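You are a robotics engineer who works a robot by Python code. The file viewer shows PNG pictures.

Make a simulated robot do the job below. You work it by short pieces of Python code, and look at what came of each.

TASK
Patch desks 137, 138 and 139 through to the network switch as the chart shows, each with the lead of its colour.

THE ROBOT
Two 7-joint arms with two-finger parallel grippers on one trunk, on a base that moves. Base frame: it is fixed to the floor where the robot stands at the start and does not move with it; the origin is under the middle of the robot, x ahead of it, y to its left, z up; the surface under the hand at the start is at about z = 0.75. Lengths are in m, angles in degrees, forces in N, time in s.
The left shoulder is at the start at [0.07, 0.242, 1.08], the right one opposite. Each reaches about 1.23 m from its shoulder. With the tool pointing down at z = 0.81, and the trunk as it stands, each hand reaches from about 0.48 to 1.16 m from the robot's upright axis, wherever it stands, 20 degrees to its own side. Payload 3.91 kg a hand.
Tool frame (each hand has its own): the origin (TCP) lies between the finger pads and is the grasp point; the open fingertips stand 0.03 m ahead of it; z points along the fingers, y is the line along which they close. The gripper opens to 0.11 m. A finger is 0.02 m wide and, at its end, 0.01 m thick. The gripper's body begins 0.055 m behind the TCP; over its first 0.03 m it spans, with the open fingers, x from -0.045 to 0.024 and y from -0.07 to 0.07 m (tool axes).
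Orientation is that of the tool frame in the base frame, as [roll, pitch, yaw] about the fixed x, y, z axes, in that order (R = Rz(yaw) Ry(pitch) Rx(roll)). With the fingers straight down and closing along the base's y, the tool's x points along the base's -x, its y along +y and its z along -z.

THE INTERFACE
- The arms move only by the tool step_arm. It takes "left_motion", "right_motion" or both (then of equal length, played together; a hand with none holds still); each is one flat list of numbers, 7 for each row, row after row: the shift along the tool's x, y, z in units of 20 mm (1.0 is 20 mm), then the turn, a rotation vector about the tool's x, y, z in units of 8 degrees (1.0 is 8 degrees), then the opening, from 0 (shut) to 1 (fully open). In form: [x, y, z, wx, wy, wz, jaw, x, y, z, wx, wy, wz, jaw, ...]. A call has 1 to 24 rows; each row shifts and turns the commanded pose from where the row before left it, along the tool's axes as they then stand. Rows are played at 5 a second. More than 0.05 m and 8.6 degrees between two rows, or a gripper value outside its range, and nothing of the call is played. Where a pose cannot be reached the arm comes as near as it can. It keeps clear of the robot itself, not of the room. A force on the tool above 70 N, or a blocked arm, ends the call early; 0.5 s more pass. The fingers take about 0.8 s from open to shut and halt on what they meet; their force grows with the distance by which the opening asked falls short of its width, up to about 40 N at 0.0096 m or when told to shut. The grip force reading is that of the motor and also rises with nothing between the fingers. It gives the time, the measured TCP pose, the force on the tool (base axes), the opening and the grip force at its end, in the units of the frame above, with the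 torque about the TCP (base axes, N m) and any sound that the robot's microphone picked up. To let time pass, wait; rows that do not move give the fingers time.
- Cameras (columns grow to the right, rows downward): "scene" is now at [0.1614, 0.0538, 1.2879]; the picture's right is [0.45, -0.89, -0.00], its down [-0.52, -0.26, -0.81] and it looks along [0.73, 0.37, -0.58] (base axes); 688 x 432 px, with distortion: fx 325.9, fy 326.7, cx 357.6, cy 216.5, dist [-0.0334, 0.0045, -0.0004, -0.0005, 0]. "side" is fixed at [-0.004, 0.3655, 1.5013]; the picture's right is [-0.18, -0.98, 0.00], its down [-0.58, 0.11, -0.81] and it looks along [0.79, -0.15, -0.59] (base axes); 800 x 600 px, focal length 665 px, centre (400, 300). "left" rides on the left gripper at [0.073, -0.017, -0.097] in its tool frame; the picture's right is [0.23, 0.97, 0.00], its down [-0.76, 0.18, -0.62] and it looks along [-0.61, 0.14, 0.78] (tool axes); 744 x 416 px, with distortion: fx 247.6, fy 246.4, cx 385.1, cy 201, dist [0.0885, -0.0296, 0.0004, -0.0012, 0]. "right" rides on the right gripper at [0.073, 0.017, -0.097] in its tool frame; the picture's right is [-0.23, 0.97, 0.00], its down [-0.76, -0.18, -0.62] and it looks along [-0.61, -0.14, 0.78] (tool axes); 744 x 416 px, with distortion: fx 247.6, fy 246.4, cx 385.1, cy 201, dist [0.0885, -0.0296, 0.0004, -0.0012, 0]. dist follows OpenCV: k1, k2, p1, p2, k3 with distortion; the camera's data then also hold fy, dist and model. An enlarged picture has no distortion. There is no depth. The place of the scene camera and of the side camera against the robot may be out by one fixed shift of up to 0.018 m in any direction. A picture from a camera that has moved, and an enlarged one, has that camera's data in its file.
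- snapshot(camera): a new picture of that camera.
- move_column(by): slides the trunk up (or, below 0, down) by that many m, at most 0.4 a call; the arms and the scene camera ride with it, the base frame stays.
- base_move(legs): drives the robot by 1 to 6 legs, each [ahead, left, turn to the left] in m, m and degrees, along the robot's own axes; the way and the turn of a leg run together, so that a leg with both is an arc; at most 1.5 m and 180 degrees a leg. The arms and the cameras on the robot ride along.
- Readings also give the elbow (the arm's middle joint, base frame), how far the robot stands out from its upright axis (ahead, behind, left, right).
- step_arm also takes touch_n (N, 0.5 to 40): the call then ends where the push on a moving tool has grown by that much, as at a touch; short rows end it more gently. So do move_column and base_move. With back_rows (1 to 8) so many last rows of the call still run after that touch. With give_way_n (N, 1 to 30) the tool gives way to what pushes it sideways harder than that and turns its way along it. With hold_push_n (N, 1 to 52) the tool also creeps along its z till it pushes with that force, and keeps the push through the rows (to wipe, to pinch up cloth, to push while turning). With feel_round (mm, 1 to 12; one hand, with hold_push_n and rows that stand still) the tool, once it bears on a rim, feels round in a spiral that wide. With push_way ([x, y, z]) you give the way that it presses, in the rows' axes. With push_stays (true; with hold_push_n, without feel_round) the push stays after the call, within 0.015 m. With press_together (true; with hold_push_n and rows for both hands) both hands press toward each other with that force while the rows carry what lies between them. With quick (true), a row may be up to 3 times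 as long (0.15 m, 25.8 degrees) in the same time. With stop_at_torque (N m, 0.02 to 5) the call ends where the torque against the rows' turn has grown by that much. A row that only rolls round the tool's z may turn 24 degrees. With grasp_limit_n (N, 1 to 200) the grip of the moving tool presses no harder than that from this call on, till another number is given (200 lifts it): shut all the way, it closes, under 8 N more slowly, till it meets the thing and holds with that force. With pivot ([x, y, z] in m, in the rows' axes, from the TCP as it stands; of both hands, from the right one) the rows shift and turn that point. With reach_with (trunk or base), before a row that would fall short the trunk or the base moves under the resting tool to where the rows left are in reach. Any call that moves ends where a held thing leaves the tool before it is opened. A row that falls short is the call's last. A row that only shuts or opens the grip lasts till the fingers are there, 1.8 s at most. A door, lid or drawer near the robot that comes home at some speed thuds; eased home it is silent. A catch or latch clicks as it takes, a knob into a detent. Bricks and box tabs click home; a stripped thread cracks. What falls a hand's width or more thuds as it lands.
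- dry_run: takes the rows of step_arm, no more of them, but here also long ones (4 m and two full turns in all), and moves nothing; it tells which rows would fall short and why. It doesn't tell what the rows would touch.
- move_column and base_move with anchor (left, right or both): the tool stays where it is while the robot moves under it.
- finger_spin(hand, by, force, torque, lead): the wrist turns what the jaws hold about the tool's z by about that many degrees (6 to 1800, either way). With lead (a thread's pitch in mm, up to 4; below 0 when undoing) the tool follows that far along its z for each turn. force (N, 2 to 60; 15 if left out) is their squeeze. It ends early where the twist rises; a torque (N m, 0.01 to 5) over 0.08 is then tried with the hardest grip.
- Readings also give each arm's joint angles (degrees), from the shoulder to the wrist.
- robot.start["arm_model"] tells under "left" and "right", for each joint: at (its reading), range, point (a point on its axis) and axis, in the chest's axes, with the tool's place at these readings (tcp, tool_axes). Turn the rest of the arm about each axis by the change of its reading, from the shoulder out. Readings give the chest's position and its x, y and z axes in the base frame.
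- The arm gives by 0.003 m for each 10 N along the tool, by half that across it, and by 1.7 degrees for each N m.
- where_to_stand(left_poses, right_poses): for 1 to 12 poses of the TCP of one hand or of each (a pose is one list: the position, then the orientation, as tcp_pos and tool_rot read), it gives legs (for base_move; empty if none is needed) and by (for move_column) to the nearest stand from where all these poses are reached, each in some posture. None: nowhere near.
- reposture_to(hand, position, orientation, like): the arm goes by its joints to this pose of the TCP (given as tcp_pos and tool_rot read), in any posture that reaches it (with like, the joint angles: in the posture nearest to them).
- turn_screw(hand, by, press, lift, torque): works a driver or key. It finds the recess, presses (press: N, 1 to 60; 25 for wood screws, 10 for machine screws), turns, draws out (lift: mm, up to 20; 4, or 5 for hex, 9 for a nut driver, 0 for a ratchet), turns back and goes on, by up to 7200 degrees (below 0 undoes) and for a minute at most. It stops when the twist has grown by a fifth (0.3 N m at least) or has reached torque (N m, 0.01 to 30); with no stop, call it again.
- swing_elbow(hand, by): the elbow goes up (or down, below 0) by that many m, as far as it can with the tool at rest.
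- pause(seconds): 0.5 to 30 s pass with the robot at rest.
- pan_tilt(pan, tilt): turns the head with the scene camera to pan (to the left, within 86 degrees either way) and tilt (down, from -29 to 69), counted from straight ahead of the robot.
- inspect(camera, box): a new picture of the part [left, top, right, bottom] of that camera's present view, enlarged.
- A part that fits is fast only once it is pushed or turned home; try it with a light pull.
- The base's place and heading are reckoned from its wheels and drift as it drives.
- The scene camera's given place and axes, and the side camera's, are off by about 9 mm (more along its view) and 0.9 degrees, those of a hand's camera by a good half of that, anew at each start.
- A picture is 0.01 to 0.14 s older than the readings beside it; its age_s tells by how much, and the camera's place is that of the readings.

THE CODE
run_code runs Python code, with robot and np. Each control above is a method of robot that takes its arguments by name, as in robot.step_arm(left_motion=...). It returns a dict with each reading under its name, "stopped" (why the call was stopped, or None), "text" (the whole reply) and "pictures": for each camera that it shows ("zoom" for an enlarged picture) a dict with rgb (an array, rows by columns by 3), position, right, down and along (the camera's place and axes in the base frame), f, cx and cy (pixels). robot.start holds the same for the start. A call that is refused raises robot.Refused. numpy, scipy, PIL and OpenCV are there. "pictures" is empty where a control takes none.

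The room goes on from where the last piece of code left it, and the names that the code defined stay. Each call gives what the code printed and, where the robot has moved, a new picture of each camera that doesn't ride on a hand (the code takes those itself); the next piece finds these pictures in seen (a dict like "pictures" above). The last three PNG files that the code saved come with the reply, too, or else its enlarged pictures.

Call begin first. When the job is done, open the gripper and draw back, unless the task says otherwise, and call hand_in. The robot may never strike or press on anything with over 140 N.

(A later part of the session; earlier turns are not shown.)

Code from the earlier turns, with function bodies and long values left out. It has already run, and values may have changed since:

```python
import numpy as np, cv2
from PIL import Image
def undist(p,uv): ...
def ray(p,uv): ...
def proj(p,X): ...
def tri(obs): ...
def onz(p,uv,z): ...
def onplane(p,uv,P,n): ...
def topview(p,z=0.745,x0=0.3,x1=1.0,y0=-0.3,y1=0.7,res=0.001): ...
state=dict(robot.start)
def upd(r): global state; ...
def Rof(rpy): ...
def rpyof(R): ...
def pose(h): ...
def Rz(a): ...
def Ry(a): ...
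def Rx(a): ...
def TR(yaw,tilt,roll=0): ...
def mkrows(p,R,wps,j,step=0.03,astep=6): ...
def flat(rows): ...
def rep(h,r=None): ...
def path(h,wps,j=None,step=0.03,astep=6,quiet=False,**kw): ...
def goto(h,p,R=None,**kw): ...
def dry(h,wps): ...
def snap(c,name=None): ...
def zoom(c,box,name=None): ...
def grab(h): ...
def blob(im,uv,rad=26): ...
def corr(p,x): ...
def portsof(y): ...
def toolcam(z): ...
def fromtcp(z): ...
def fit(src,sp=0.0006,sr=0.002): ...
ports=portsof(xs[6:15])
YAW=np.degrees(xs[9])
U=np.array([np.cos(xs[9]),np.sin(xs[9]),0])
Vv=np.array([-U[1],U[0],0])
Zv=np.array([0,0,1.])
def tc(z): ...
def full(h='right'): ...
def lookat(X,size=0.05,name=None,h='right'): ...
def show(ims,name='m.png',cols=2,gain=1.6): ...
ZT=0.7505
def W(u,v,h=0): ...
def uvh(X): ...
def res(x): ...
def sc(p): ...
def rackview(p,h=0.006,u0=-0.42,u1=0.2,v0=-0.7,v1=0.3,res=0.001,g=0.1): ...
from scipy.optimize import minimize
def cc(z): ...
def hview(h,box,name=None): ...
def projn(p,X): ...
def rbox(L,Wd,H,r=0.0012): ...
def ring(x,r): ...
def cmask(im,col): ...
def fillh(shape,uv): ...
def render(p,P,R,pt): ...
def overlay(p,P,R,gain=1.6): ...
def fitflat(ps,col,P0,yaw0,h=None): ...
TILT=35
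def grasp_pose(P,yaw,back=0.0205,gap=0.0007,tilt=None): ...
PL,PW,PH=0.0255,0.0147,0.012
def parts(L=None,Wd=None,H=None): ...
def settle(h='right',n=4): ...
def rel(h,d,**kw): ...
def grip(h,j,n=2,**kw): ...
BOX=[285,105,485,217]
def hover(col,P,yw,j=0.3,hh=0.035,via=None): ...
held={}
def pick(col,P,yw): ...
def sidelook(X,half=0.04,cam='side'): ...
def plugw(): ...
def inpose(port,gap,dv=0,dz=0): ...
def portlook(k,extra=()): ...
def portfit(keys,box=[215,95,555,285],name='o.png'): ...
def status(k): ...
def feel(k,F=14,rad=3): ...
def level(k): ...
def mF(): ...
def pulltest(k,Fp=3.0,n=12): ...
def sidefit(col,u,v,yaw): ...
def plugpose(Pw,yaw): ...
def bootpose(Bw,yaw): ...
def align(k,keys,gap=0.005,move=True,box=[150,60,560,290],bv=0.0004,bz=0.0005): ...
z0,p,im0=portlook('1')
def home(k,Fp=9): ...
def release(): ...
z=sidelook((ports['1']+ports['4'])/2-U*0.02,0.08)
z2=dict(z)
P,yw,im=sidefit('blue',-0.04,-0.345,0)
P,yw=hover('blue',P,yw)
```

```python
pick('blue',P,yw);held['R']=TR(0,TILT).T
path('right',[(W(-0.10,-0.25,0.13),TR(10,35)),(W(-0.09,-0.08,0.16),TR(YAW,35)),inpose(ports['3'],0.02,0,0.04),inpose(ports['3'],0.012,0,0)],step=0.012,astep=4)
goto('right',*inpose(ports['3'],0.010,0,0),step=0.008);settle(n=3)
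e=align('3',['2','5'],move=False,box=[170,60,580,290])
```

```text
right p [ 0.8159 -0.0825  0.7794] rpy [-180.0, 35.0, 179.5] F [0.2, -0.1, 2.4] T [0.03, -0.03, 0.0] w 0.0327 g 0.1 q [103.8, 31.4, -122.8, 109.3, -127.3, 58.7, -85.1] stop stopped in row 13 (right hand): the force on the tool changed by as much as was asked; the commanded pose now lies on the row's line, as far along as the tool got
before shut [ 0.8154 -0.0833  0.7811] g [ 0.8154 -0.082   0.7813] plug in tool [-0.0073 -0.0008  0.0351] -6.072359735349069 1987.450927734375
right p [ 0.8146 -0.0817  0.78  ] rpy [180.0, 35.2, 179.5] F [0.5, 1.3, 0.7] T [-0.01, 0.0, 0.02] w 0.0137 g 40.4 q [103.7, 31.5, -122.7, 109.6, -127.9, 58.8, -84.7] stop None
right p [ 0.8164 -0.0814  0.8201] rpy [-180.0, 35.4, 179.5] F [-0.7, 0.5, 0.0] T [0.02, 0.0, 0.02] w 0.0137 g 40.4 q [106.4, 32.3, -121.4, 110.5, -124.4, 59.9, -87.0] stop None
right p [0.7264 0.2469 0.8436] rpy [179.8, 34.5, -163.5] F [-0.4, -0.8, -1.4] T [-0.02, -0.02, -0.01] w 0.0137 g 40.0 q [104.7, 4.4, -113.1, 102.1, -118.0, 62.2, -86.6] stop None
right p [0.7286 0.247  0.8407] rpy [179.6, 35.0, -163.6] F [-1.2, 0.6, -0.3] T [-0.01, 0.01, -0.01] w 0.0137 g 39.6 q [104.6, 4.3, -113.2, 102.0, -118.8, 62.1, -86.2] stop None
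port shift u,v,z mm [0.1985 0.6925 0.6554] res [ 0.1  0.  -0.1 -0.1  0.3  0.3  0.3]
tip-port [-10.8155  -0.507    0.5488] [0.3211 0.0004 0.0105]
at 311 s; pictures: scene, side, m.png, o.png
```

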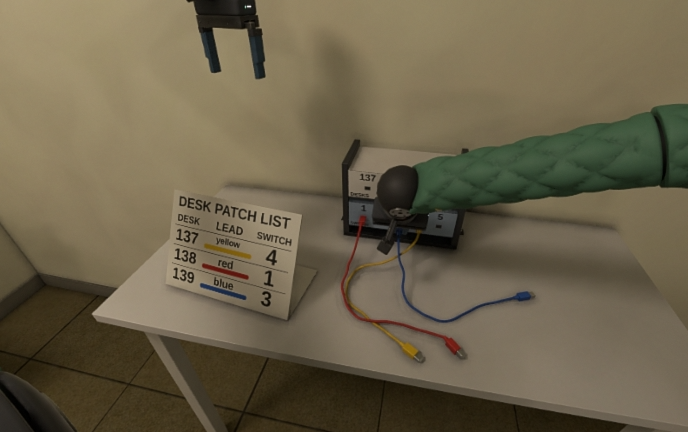

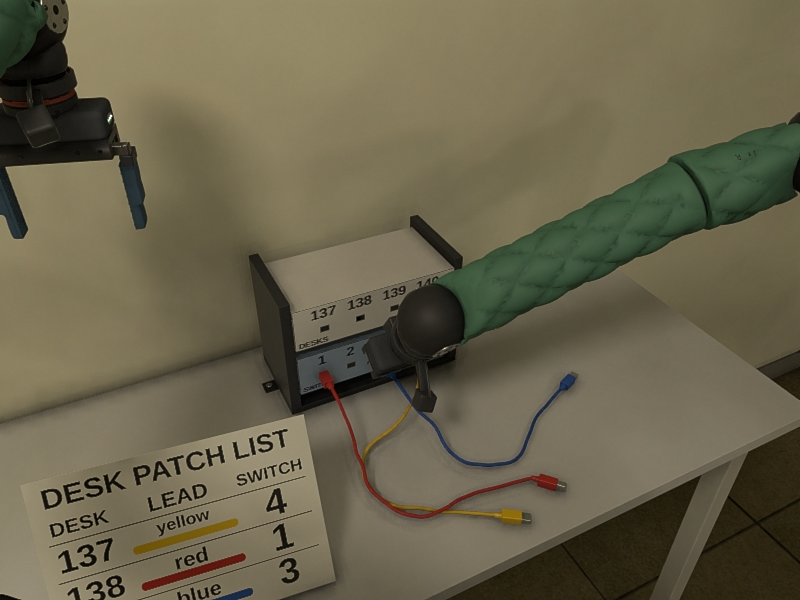

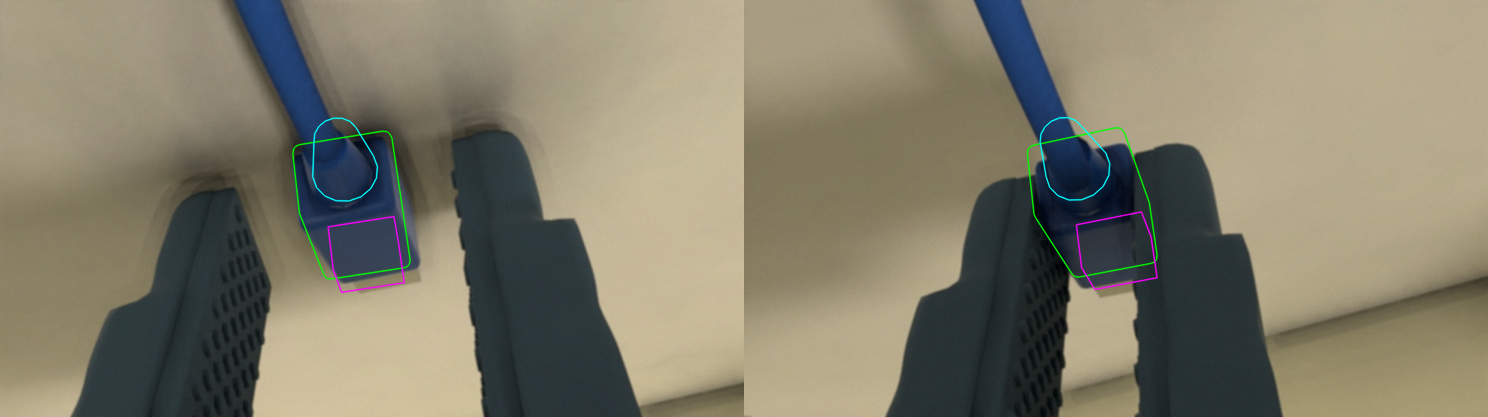

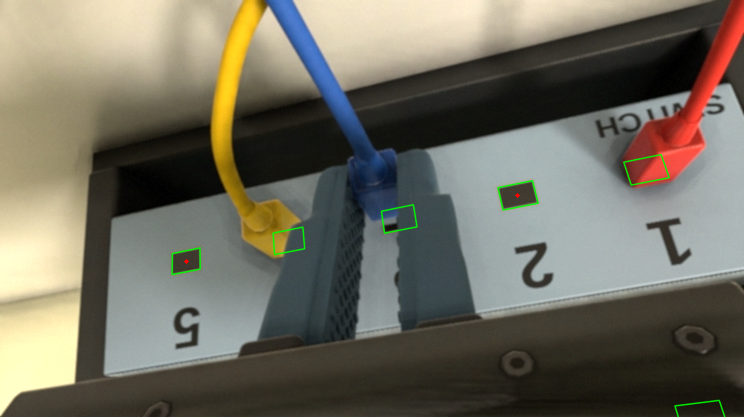

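```python
held['P']=np.array([-0.0101,0,0.0368])
align('3',['2','5'],box=[170,60,580,290]);settle(n=2)
e=align('3',['2','5'],move=False,box=[170,60,580,290])
z,p,im=portlook('3');show([im,z['rgb']*1.6],gain=1)
```

```text
port shift u,v,z mm [0.1654 0.6855 0.6589] res [ 0.1  0.1 -0.1 -0.1  0.2  0.3  0.3]
tip-port [-7.5434 -0.5005  0.7516] [0.3211 0.0004 0.0105]
port shift u,v,z mm [ 0.3547 -0.4362 -0.4189] res [ 0.2  0.2 -0.3 -0.3  0.5 -0.2 -0.2]
tip-port [-5.0416  0.6759  0.2453] [ 0.2367  0.0991 -0.1139]
at 313 s; pictures: scene, side, o.png, m.png
```

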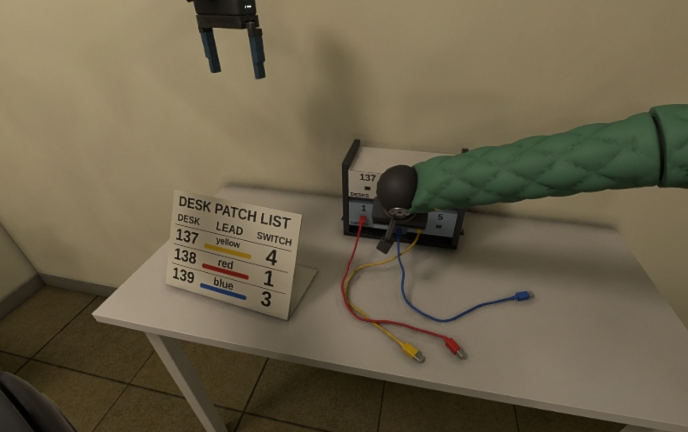

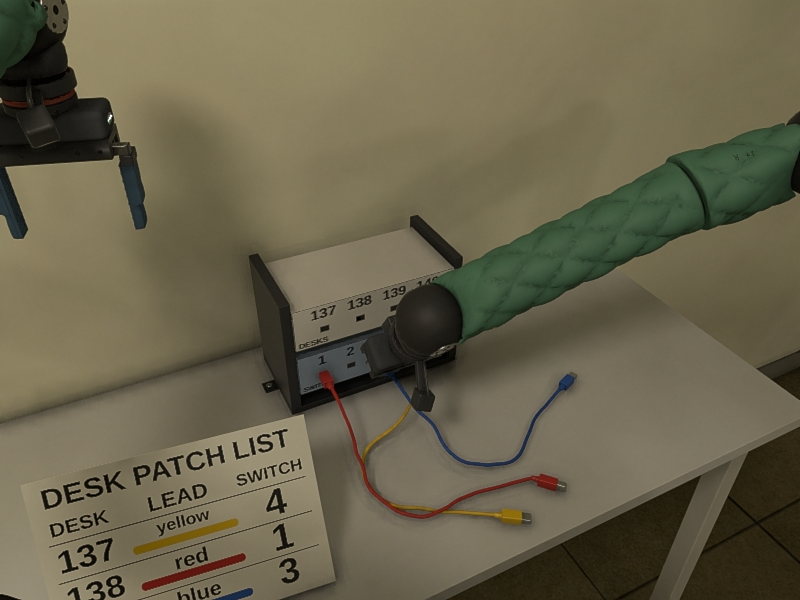

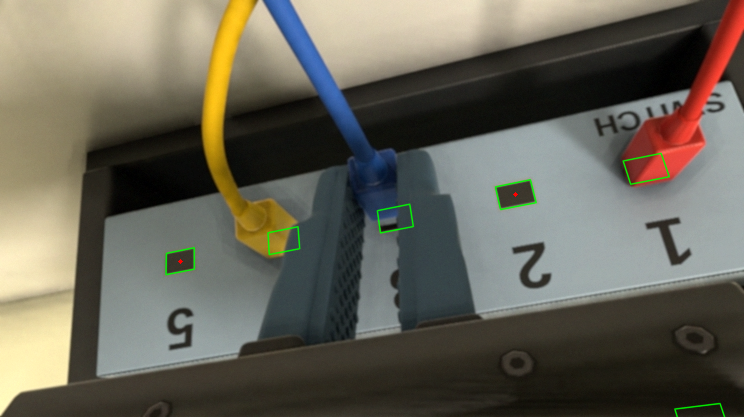

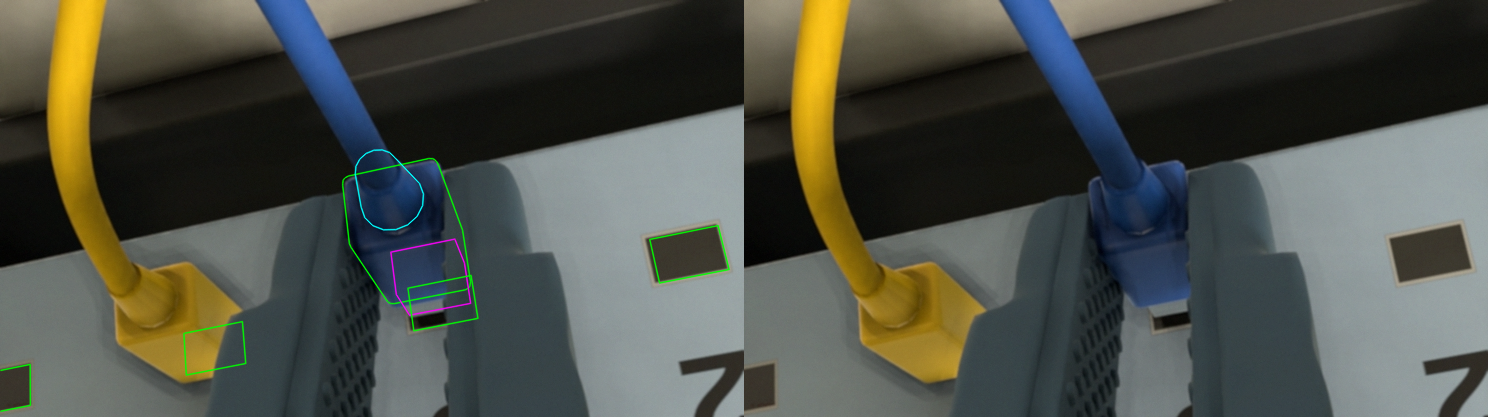

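```python
rel('right',-Vv*0.0001+Zv*0.0005,quiet=True)
r=rel('right',U*0.019,step=0.0008,touch_n=10,quiet=True);status('3');print(state['right_tool_rot'])
z,p,im=portlook('3');show([im,z['rgb']*1.6],gain=1)
```

```text
tip-port mm [ 5.  -0.7  0.9] F uvz [2.5 0.9 1.2] T [0.1, -0.09, 0.07] w 0.0137 | stopped in row 20 (right hand): the force on the tool changed by as much as was asked; the commanded pose now lies on the row's line, as far along as the tool got []
[179.8, 35.3, -163.0]
at 318 s; pictures: scene, side, m.png
```

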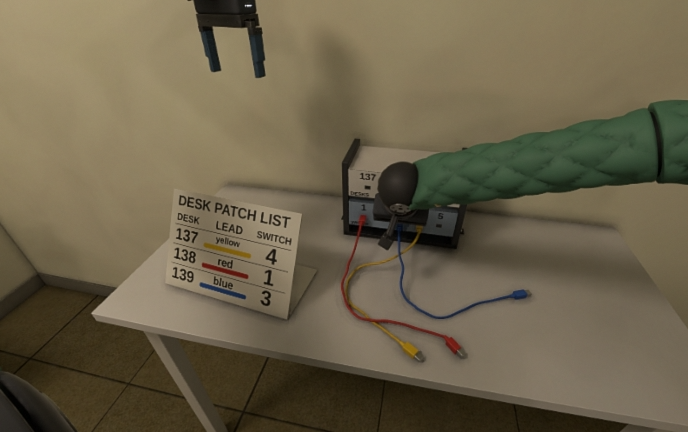

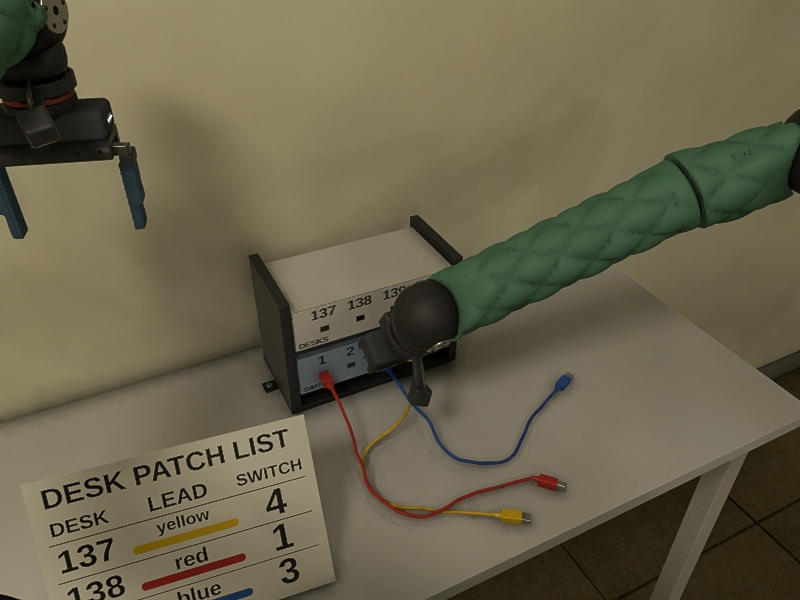

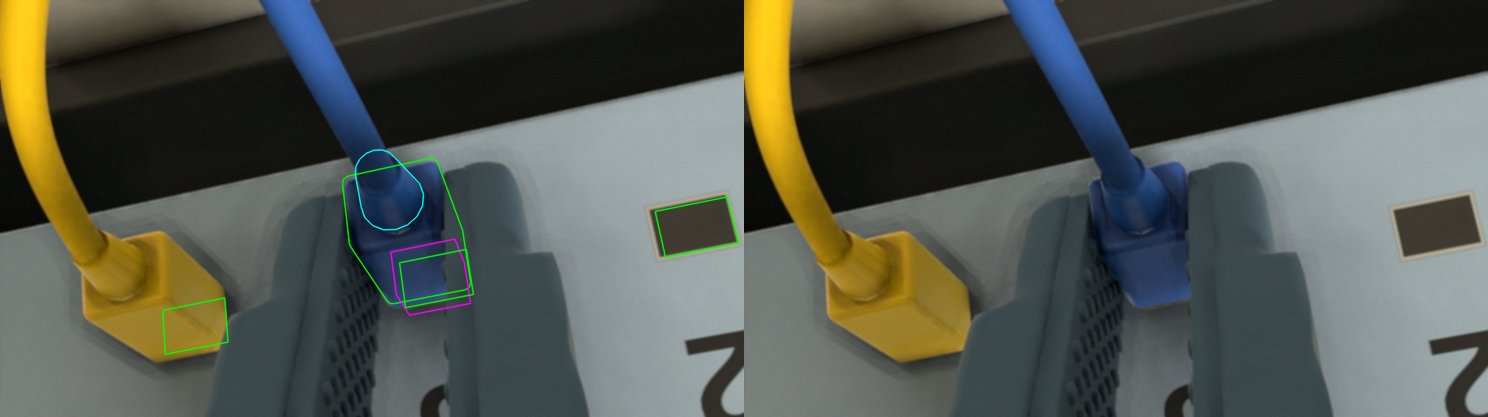

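```python
def home(k,Fp=15,n=14):
    for i in range(n):
        rel('right',U*0.001,step=0.0005,quiet=True);t=state['text'];upd(robot.pause(seconds=0.5))
        Pw,Rw=plugw();print('push',((uvh(Pw+Rw[:,0]*0.013)-uvh(ports[k]))*1000).round(1),mF().round(1),state['right_tool_rot'],[l for l in (t+'\n'+state['text']).split('\n') if 'heard' in l])
        if mF()[0]<-Fp: break
home('3')
z,p,im=portlook('3');show([im,z['rgb']*1.6],gain=1)
```

```text
push [ 5.1 -0.6  0.9] [-0.9 -0.6  2.3] [-180.0, 35.3, -163.0] []
push [ 5.1 -0.6  0.9] [-4.1 -0.8  4.3] [-180.0, 35.3, -163.0] []
push [ 5.1 -0.6  0.9] [-7.1 -3.   2.4] [-179.9, 35.0, -163.2] []
push [ 5.1 -0.5  1. ] [-10.1  -3.    1.8] [-179.9, 34.8, -163.1] []
push [ 8.3 -0.3  1. ] [-9.  -1.5  3.8] [-179.9, 35.1, -163.1] []
push [10.4  1.7  0.1] [-9.2 -1.3  1.8] [-180.0, 34.9, -163.0] ['heard: snap']
push [10.1 -1.  -0.1] [-9.1 -1.4  4. ] [-179.9, 35.0, -163.1] []
push [10.2 -0.9 -0. ] [-10.7  -1.4   2.2] [-179.9, 34.8, -163.0] []
push [10.3 -0.8  0. ] [-14.1  -2.8   1.7] [-179.9, 34.7, -163.0] []
push [10.4 -1.   0.1] [-17.1  -3.5   2.2] [-179.8, 34.7, -163.1] []
at 330 s; pictures: scene, side, m.png
```

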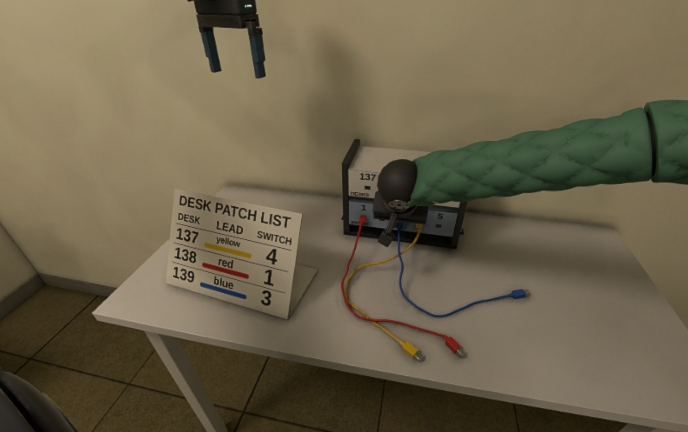

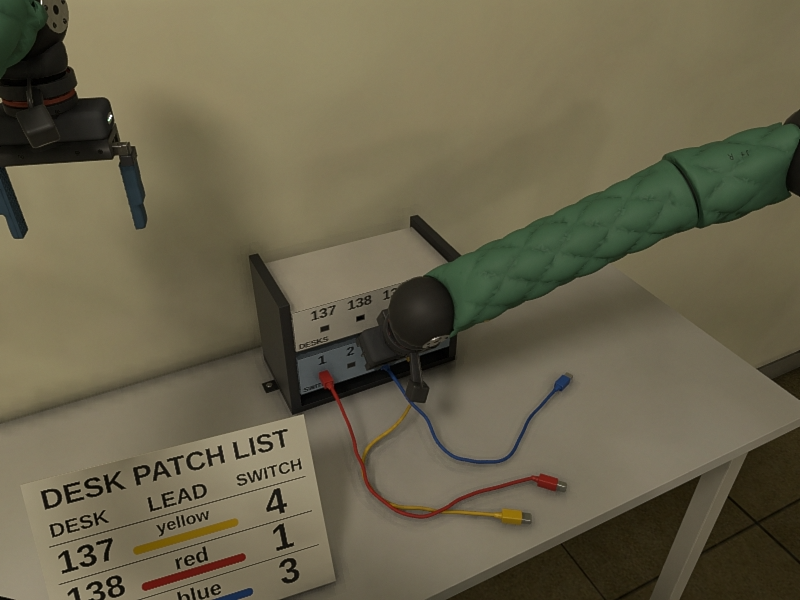

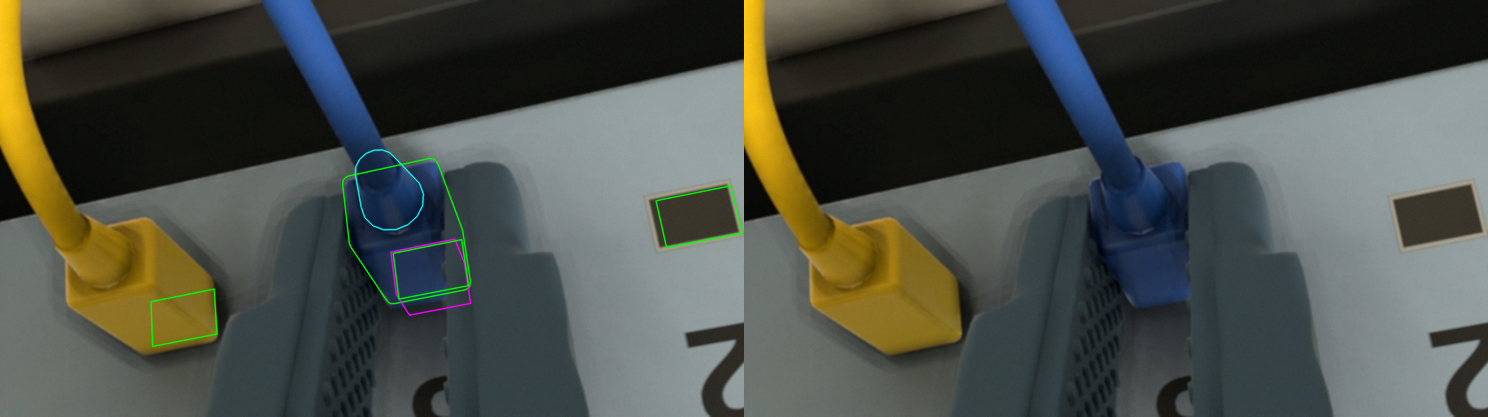

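```python
rel('right',-U*0.003,step=0.001,quiet=True)
pulltest('3');release()
goto('right',W(-0.15,-0.36,0.26),TR(-60,35))
z=sidelook((ports['1']+ports['4'])/2-U*0.02,0.08)
def ovports(z,keys):
    z2=dict(z);z2['rgb']=np.clip(z['rgb']*1.6,0,255)
    for k in keys: z2['rgb']=overlay(z2,ports[k]-U*0.001,Rz(YAW),gain=1)
    return z2['rgb']
Image.fromarray(ovports(z,['1','3','4'])).save('o1.png')
Dn=sc(snap('side'));Image.fromarray(rackview(Dn)).save('t1.png')
```

```text
0 [10.4 -0.8  0. ] [-8.2 -3.7  1.6] []
1 [10.3 -0.9 -0. ] [-5.  -2.6  3.5] []
2 [10.3 -1.   0. ] [-2.  -1.8  4.7] []
3 [10.3 -0.9  0. ] [-1.5 -1.6  4.4] []
4 [10.3 -0.9 -0.1] [ 2.5 -0.8  2.2] []
5 [10.3 -0.8 -0. ] [ 2.6 -0.9  2.2] []
6 [10.4  0.7  0.2] [8.5 0.8 1.7] []
[ 3.2957 -0.7078  2.4   ]
right p [0.7444 0.2534 0.8424] rpy [180.0, 35.4, -163.1] F [0.6, -0.8, -0.5] T [-0.01, 0.01, 0.02] w 0.0285 g 0.0 q [104.8, 3.6, -113.6, 99.8, -118.2, 61.0, -87.8] stop None
right p [0.6993 0.2393 0.9662] rpy [-180.0, 35.5, -163.0] F [-0.3, 0.0, -0.7] T [-0.03, -0.05, 0.01] w 0.0285 g 0.1 q [113.2, 7.1, -107.4, 106.5, -109.4, 66.0, -89.6] stop None
right p [ 0.7316 -0.1245  1.0117] rpy [-179.5, 34.6, 120.2] F [-0.2, -0.3, -0.1] T [-0.02, 0.01, 0.03] w 0.0285 g 0.1 q [121.7, 29.6, -116.8, 112.3, -92.5, 96.1, -44.7] stop None
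  ERR 0.004251444581550727 5, 96.1, -44.7]
right_elbow: [0.4916, -0.4784, 1.3181]
right joints allow a turn about the tool's z of: [220.0, -120.0]
trunk travel left (down, up): [-0.522, 0.418]
robot x, y, heading: [0.0014, 0.001, -0.0]
stands out: [0.775, 0.27, 0.809, 0.568]
chest position: [0.0087, 0.0032, 1.0754]
chest axes: [[1.0, 0.0, -0.0081], [-0.0001, 1.0, -0.0029], [0.0081, 0.0029, 1.0]]
head pan, tilt: [26.7, 35.0]
at 346 s; pictures: scene, side, o1.png, t1.png
```

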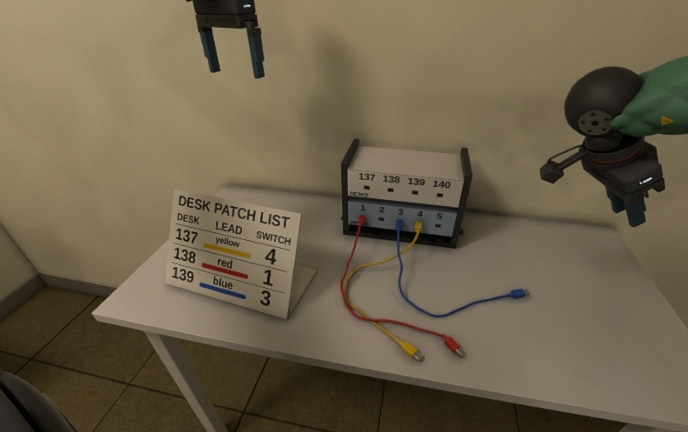

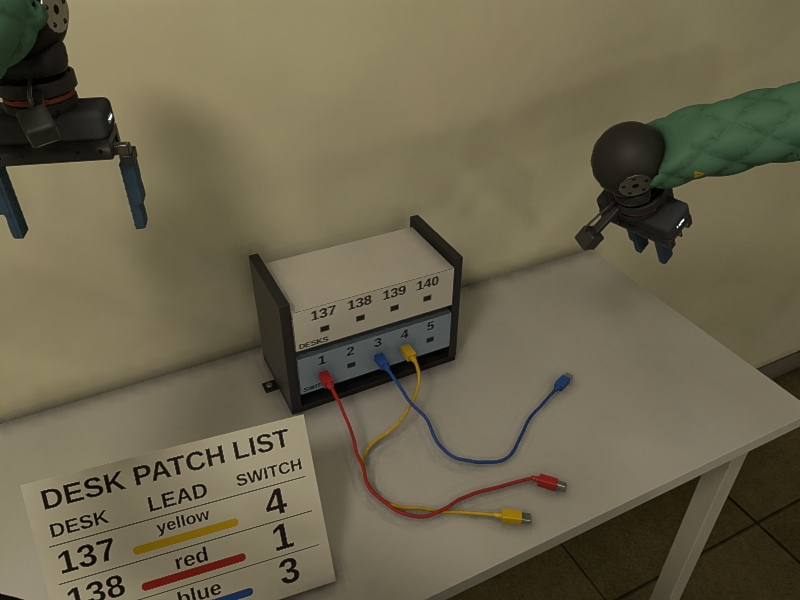

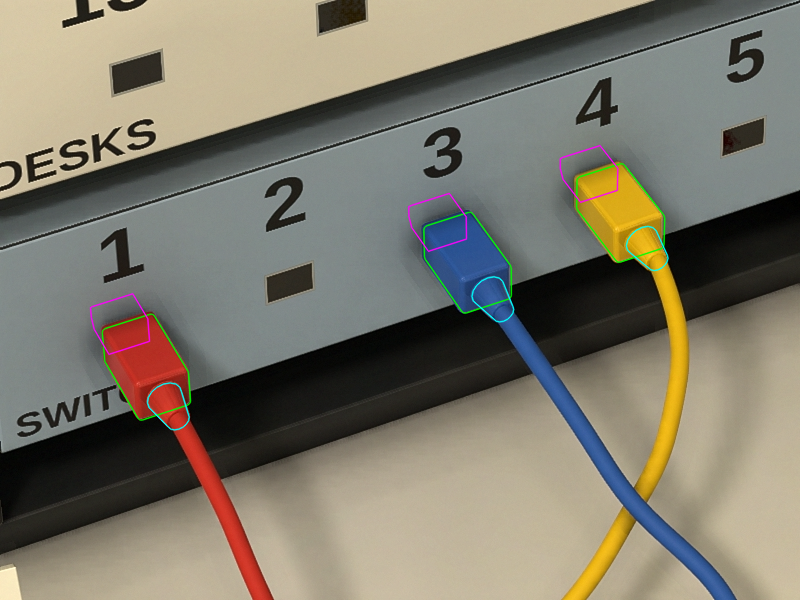

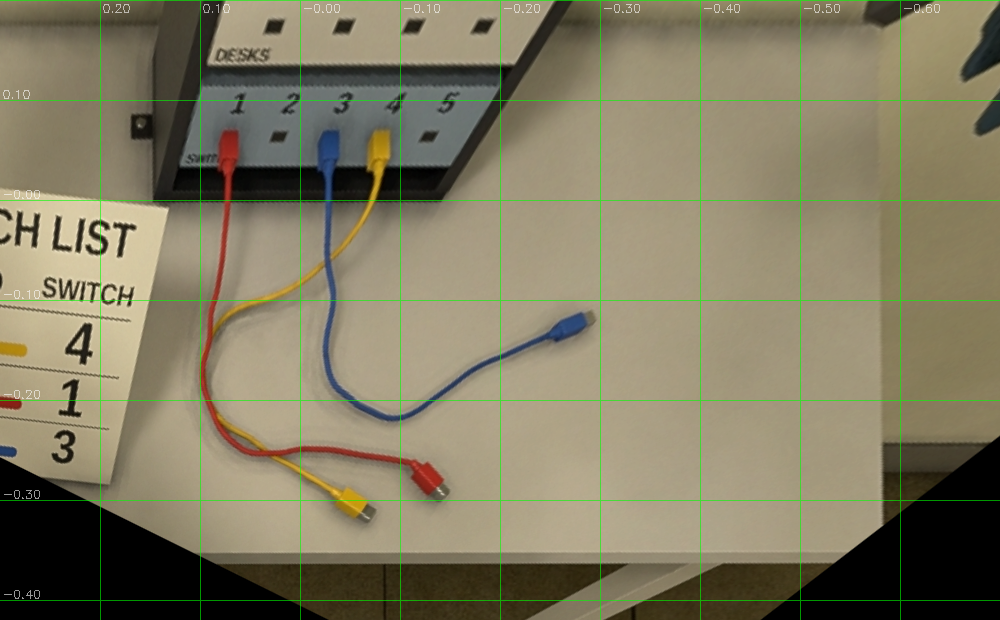

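```python
P,yw,im=sidefit('red',-0.278,-0.127,-120)
P,yw=hover('red',P,yw)
```

```text
red [0.5382 0.0492 0.7565] -120.5380048745559 48.844085693359375 [-0.2885 -0.1356  0.006 ]
right p [0.5537 0.0743 0.8172] rpy [179.9  34.6  59. ] F [-0.2667 -0.0667  0.5   ] T [-0.05, 0.02, -0.01] w 0.0326 g 0.1 q [106.4, 7.6, -117.5, 107.7, -62.4, 90.8, 30.3] stop None
fit [0.5341 0.0497 0.7565] -126.42628786738544 2313.2548828125 shift [-4.0965  0.5489  0.    ]
at 352 s; pictures: scene, side, o.png
```

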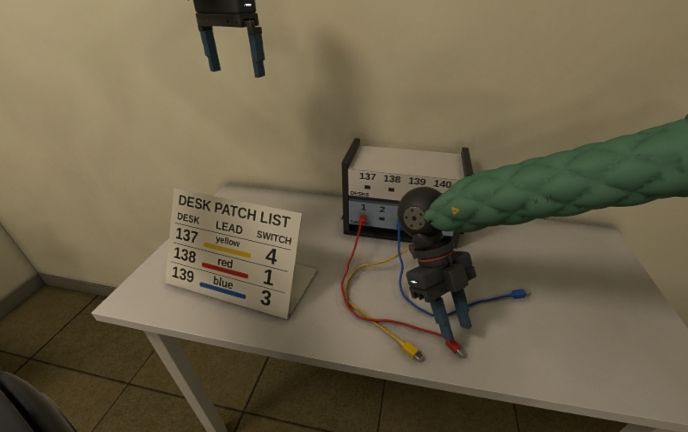

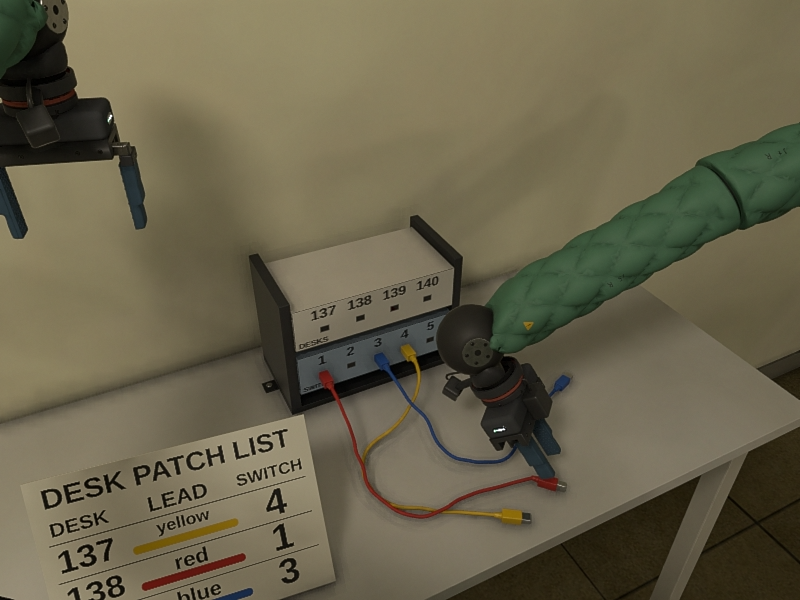

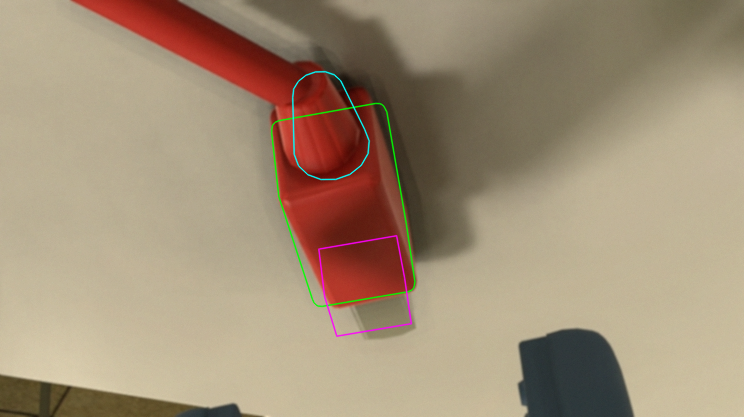

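```python
def fitflat(ps,col,P0,yaw0,h=None,roll=0):
    h=(PH/2 if roll==0 else PW/2) if h is None else h
    M=[cmask(p['rgb'],col) for p in ps];pt=parts()
    x=np.array([P0[0]*1000,P0[1]*1000,yaw0/4.])
    def pr(x): return np.array([x[0]/1000,x[1]/1000,ZT+h]),Rz(x[2]*4)@Rx(roll)
    for it in range(3):
        Wt=[]
        for p in ps:
            m,ms=render(p,*pr(x),pt);d=cv2.distanceTransform((m<0.5).astype('u1'),cv2.DIST_L2,3)
            sc_=p['f']/np.linalg.norm(p['position']-pr(x)[0])
            Wt.append((d<sc_*(0.012 if it==0 else 0.004))*(1-ms[2]*(1-m)))
        def cost(x): return sum((((render(p,*pr(x),pt)[0]-m)**2)*w).sum() for p,m,w in zip(ps,M,Wt))
        st=3 if it==0 else 0.7
        s=minimize(cost,x,method='Nelder-Mead',options=dict(initial_simplex=np.r_[[x],x+np.eye(3)*st],xatol=0.03,fatol=2));x=s.x
    return pr(x)[0],x[2]*4,s.fun
z=cc(lookat(P-Rz(yw)[:,0]*0.012,0.028))
P2,yw2,f=fitflat([z],'red',P,-121,roll=90);print(P2,yw2,f)
zs=sidelook(P,0.05)
show([overlay(z,P2,Rz(yw2)@Rx(90)),im,zs['rgb']*1.6],gain=1)
```

```text
[0.5372 0.0517 0.7578] -121.33919676740787 484.9683837890625
at 352 s; pictures: m.png
```

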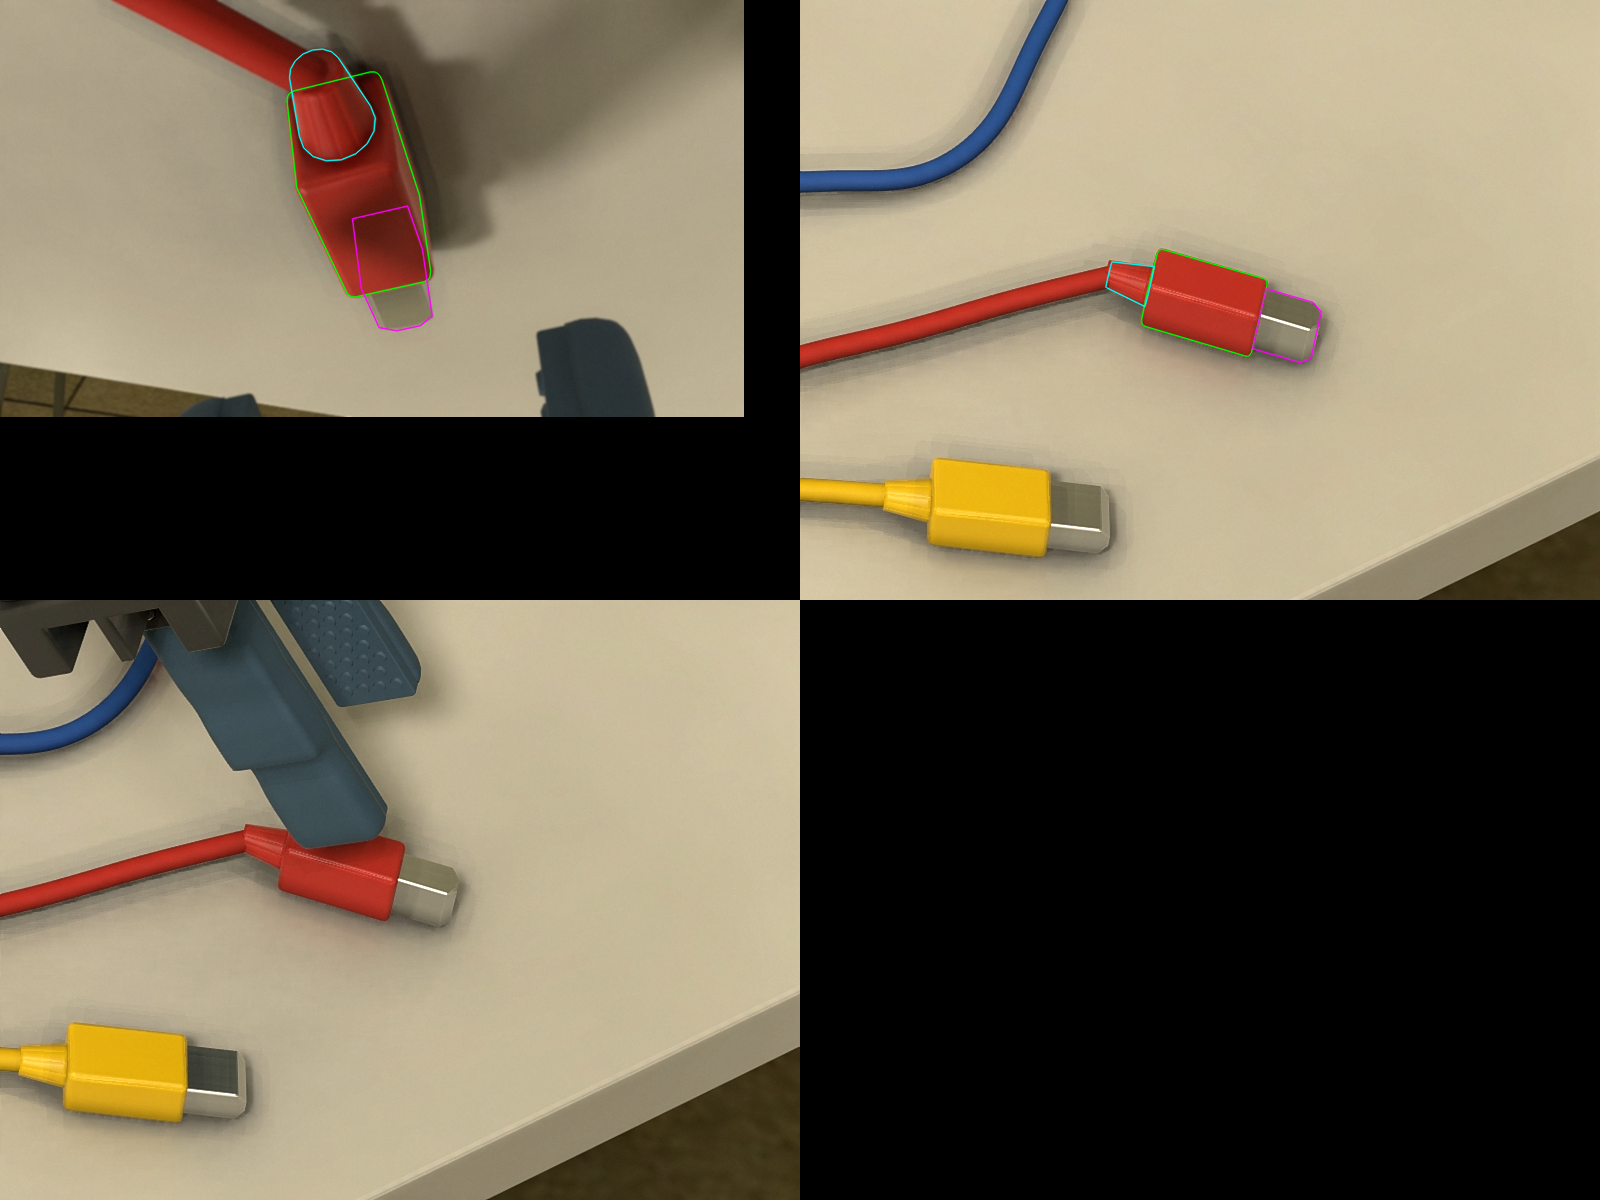

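```python
P,yw=P2,yw2
held['R']=TR(0,TILT).T@Rx(-90);held['P']=np.array([-0.0098,0,0.0362])
g,R=grasp_pose(P,yw)
wps=[(g,R),(W(-0.24,-0.10,0.14),TR(-100,35)),(W(-0.19,-0.07,0.21),TR(-20,35)),(W(-0.15,-0.04,0.21),TR(YAW,35,45)),inpose(ports['138'],0.05,0,0.03),inpose(ports['138'],-0.012)]
dry('right',wps)
print(inpose(ports['138'],0.0)[0],rpyof(inpose(ports['138'],0.0)[1]))
```

```text
every row is in reach
[0.7342 0.2539 0.9022] [ 90.       0.     161.7152]
at 352 s; pictures: scene, side
```

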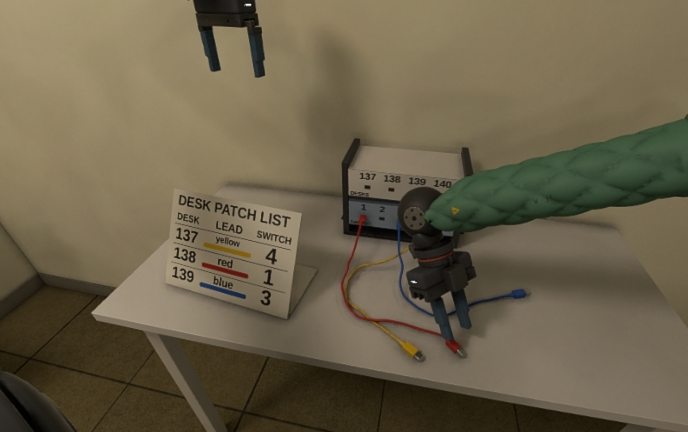

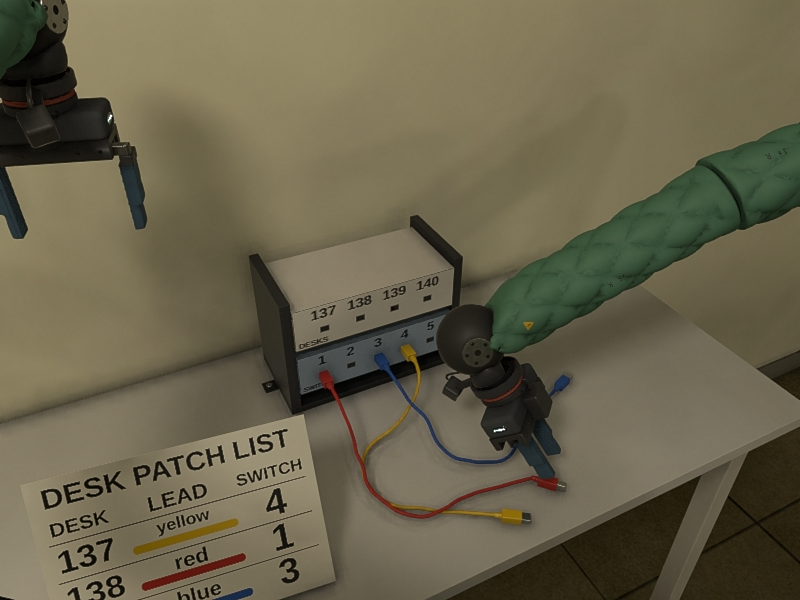

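```python
def pick(col,P,yw,roll=0):
    g,R=grasp_pose(P,yw)
    goto('right',g+[0,0,0.02],R,step=0.008,quiet=True)
    goto('right',g+[0,0,0.004],R,step=0.008,quiet=True);settle(n=2)
    r=goto('right',g+[0,0,-0.004],R,step=0.0006,touch_n=3.5,quiet=True);rep('right')
    rel('right',[0,0,0.0014],quiet=True)
    settle(n=3)
    z0=hview('right',BOX);P2,yw2,f=fitflat([cc(z0)],col,P,yw,roll=roll)
    p,R=pose('right');print('before shut',p,'g',g,'plug in tool',R.T@(P2-p),R.T@(P-p),yw2,f)
    held['P']=(R.T@(P2-p))*[1,0,1];held['R']=TR(0,TILT).T@Rx(roll)
    grip('right',0.0,4)
    rel('right',[0,0,0.04],step=0.008)
    z1=hview('right',BOX);held['z']=z1
    show([overlay(cc(z0),P2,Rz(yw2)@Rx(roll)),overlay(tc(z1),held['P'],held['R'])],gain=1)
pick('red',P,yw,roll=-90)
```

```text
right p [0.5526 0.077  0.7804] rpy [-180.0, 34.8, 58.6] F [-0.7, -0.8, 2.1] T [-0.05, 0.06, 0.0] w 0.0326 g 0.0 q [103.8, 6.3, -119.4, 106.4, -64.2, 88.9, 30.8] stop stopped in row 12 (right hand): the force on the tool changed by as much as was asked; the commanded pose now lies on the row's line, as far along as the tool got
before shut [0.5519 0.0769 0.7819] g [0.5528 0.0772 0.7813] plug in tool [-0.0087  0.0004  0.0354] [-0.0102  0.0006  0.0364] -122.00287717644258 395.00836181640625
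right p [0.5522 0.0789 0.7821] rpy [-179.9, 35.0, 58.6] F [0.0, 0.1, 0.0] T [-0.02, 0.0, 0.0] w 0.0116 g 40.4 q [103.9, 6.3, -119.3, 106.4, -64.0, 89.1, 30.8] stop None
right p [0.5529 0.0774 0.8231] rpy [180.0, 34.9, 58.6] F [-0.1, -0.6, 0.5] T [-0.01, 0.0, -0.01] w 0.0116 g 40.1 q [106.4, 7.4, -117.1, 107.5, -61.7, 91.2, 30.7] stop None
at 364 s; pictures: scene, side, m.png
```

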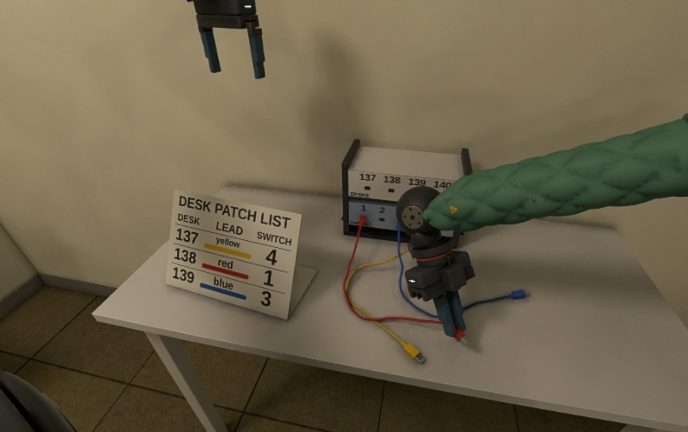

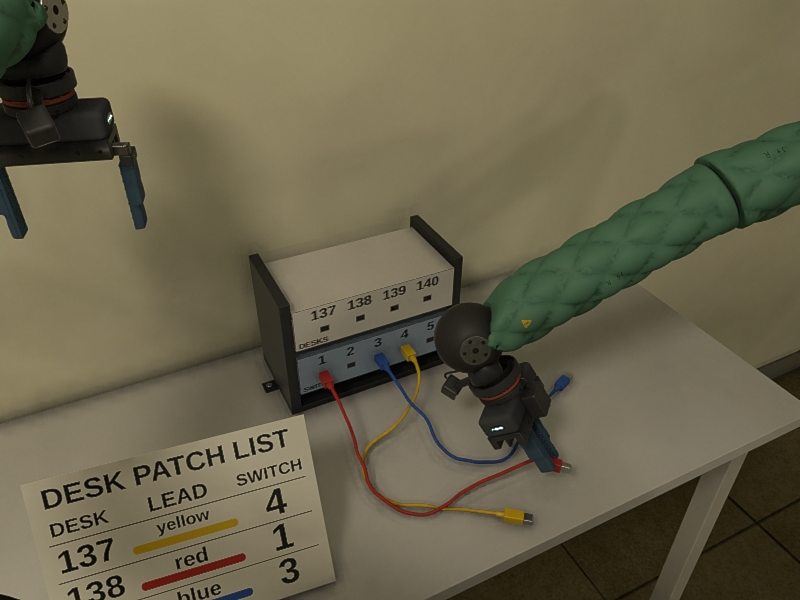

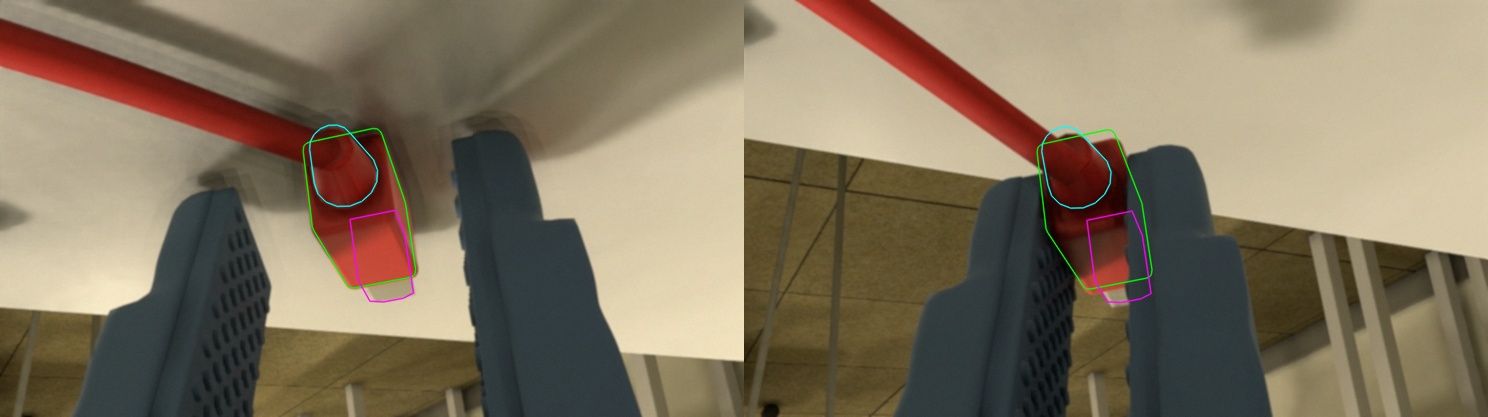

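```python
held['P']=np.array([-0.0098,0,0.0361])
path('right',[(W(-0.24,-0.10,0.16),TR(-100,35)),(W(-0.18,-0.07,0.22),TR(-20,35)),(W(-0.14,-0.04,0.22),TR(YAW,35,45)),inpose(ports['138'],0.05,0,0.04)],step=0.012,astep=4)
```

```text
right p [0.6866 0.2392 0.9411] rpy [90.2, 0.0, 161.8] F [0.7, 0.0, -0.5] T [0.01, 0.02, 0.01] w 0.0119 g 40.3 q [60.4, 23.1, -72.2, 112.7, -150.3, 17.6, -55.0] stop None
at 376 s; pictures: scene, side
```

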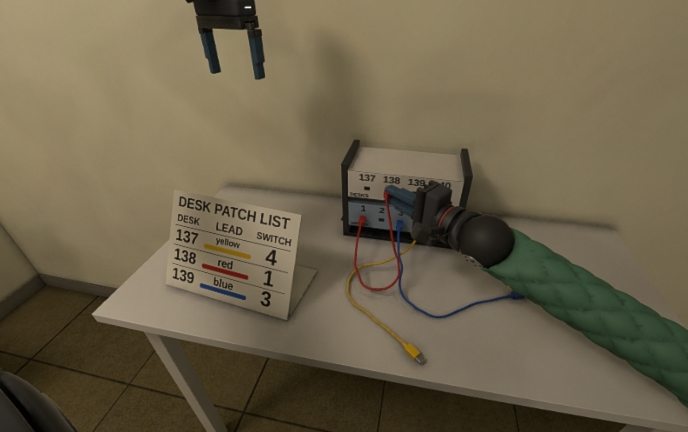

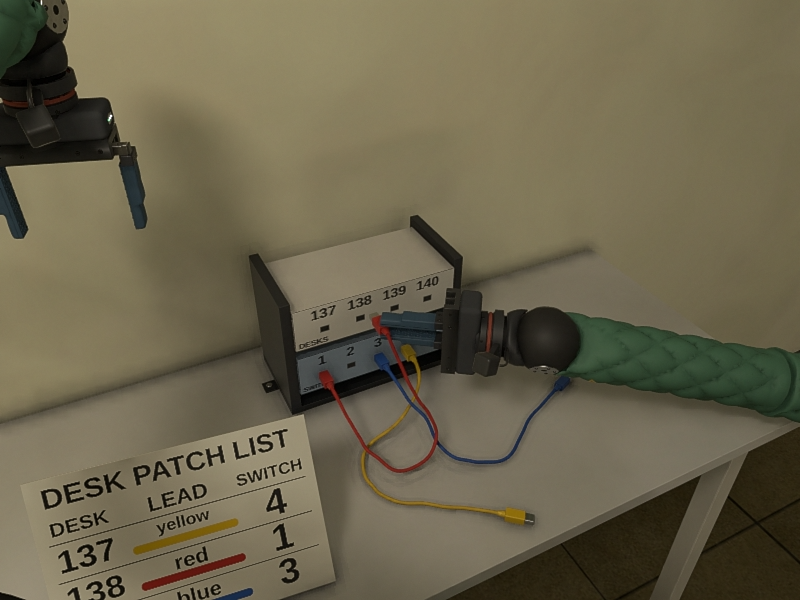

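```python
print(state['right_elbow'],uvh(state['right_elbow']))
if state['right_elbow'][2]<0.97:
    r=upd(robot.swing_elbow(hand='right',by=0.08));rep('right');print(state['right_elbow'])
goto('right',*inpose(ports['138'],0.02,0,0.0),step=0.008,touch_n=8);print(state['right_elbow'])
goto('right',*inpose(ports['138'],0.010,0,0.0),step=0.005);settle(n=3);print(state['right_elbow'])
z,p,im=portlook('138');f=full()
Pw,Rw=plugw();zs=sidelook(Pw,0.06)
show([im,f['rgb']*1.6,overlay(zs,Pw,Rw)],gain=1)
```

```text
[0.5215, -0.4213, 0.8368] [-0.4398 -0.5813  0.0863]
right p [0.6863 0.2405 0.9405] rpy [90.2, 0.0, 161.8] F [0.4, -0.6, -0.9] T [-0.01, -0.04, -0.02] w 0.0119 g 40.4 q [64.5, 24.1, -76.8, 112.6, -160.7, 15.9, -41.7] stop None
[0.5303, -0.4291, 0.8679]
right p [0.7154 0.248  0.9044] rpy [90.2, 0.1, 161.8] F [0.5, -0.3, -1.4] T [-0.02, -0.01, 0.03] w 0.0119 g 40.4 q [59.8, 22.2, -74.1, 107.4, -148.9, 12.8, -58.2] stop None
[0.5192, -0.4134, 0.8307]
right p [0.7246 0.2511 0.9001] rpy [89.5, -0.1, 161.3] F [-0.5, 0.3, 0.1] T [-0.01, 0.01, 0.0] w 0.0119 g 39.9 q [59.1, 21.5, -73.5, 106.0, -148.6, 12.1, -59.1] stop None
[0.5157, -0.404, 0.8195]
at 382 s; pictures: scene, side, m.png
```

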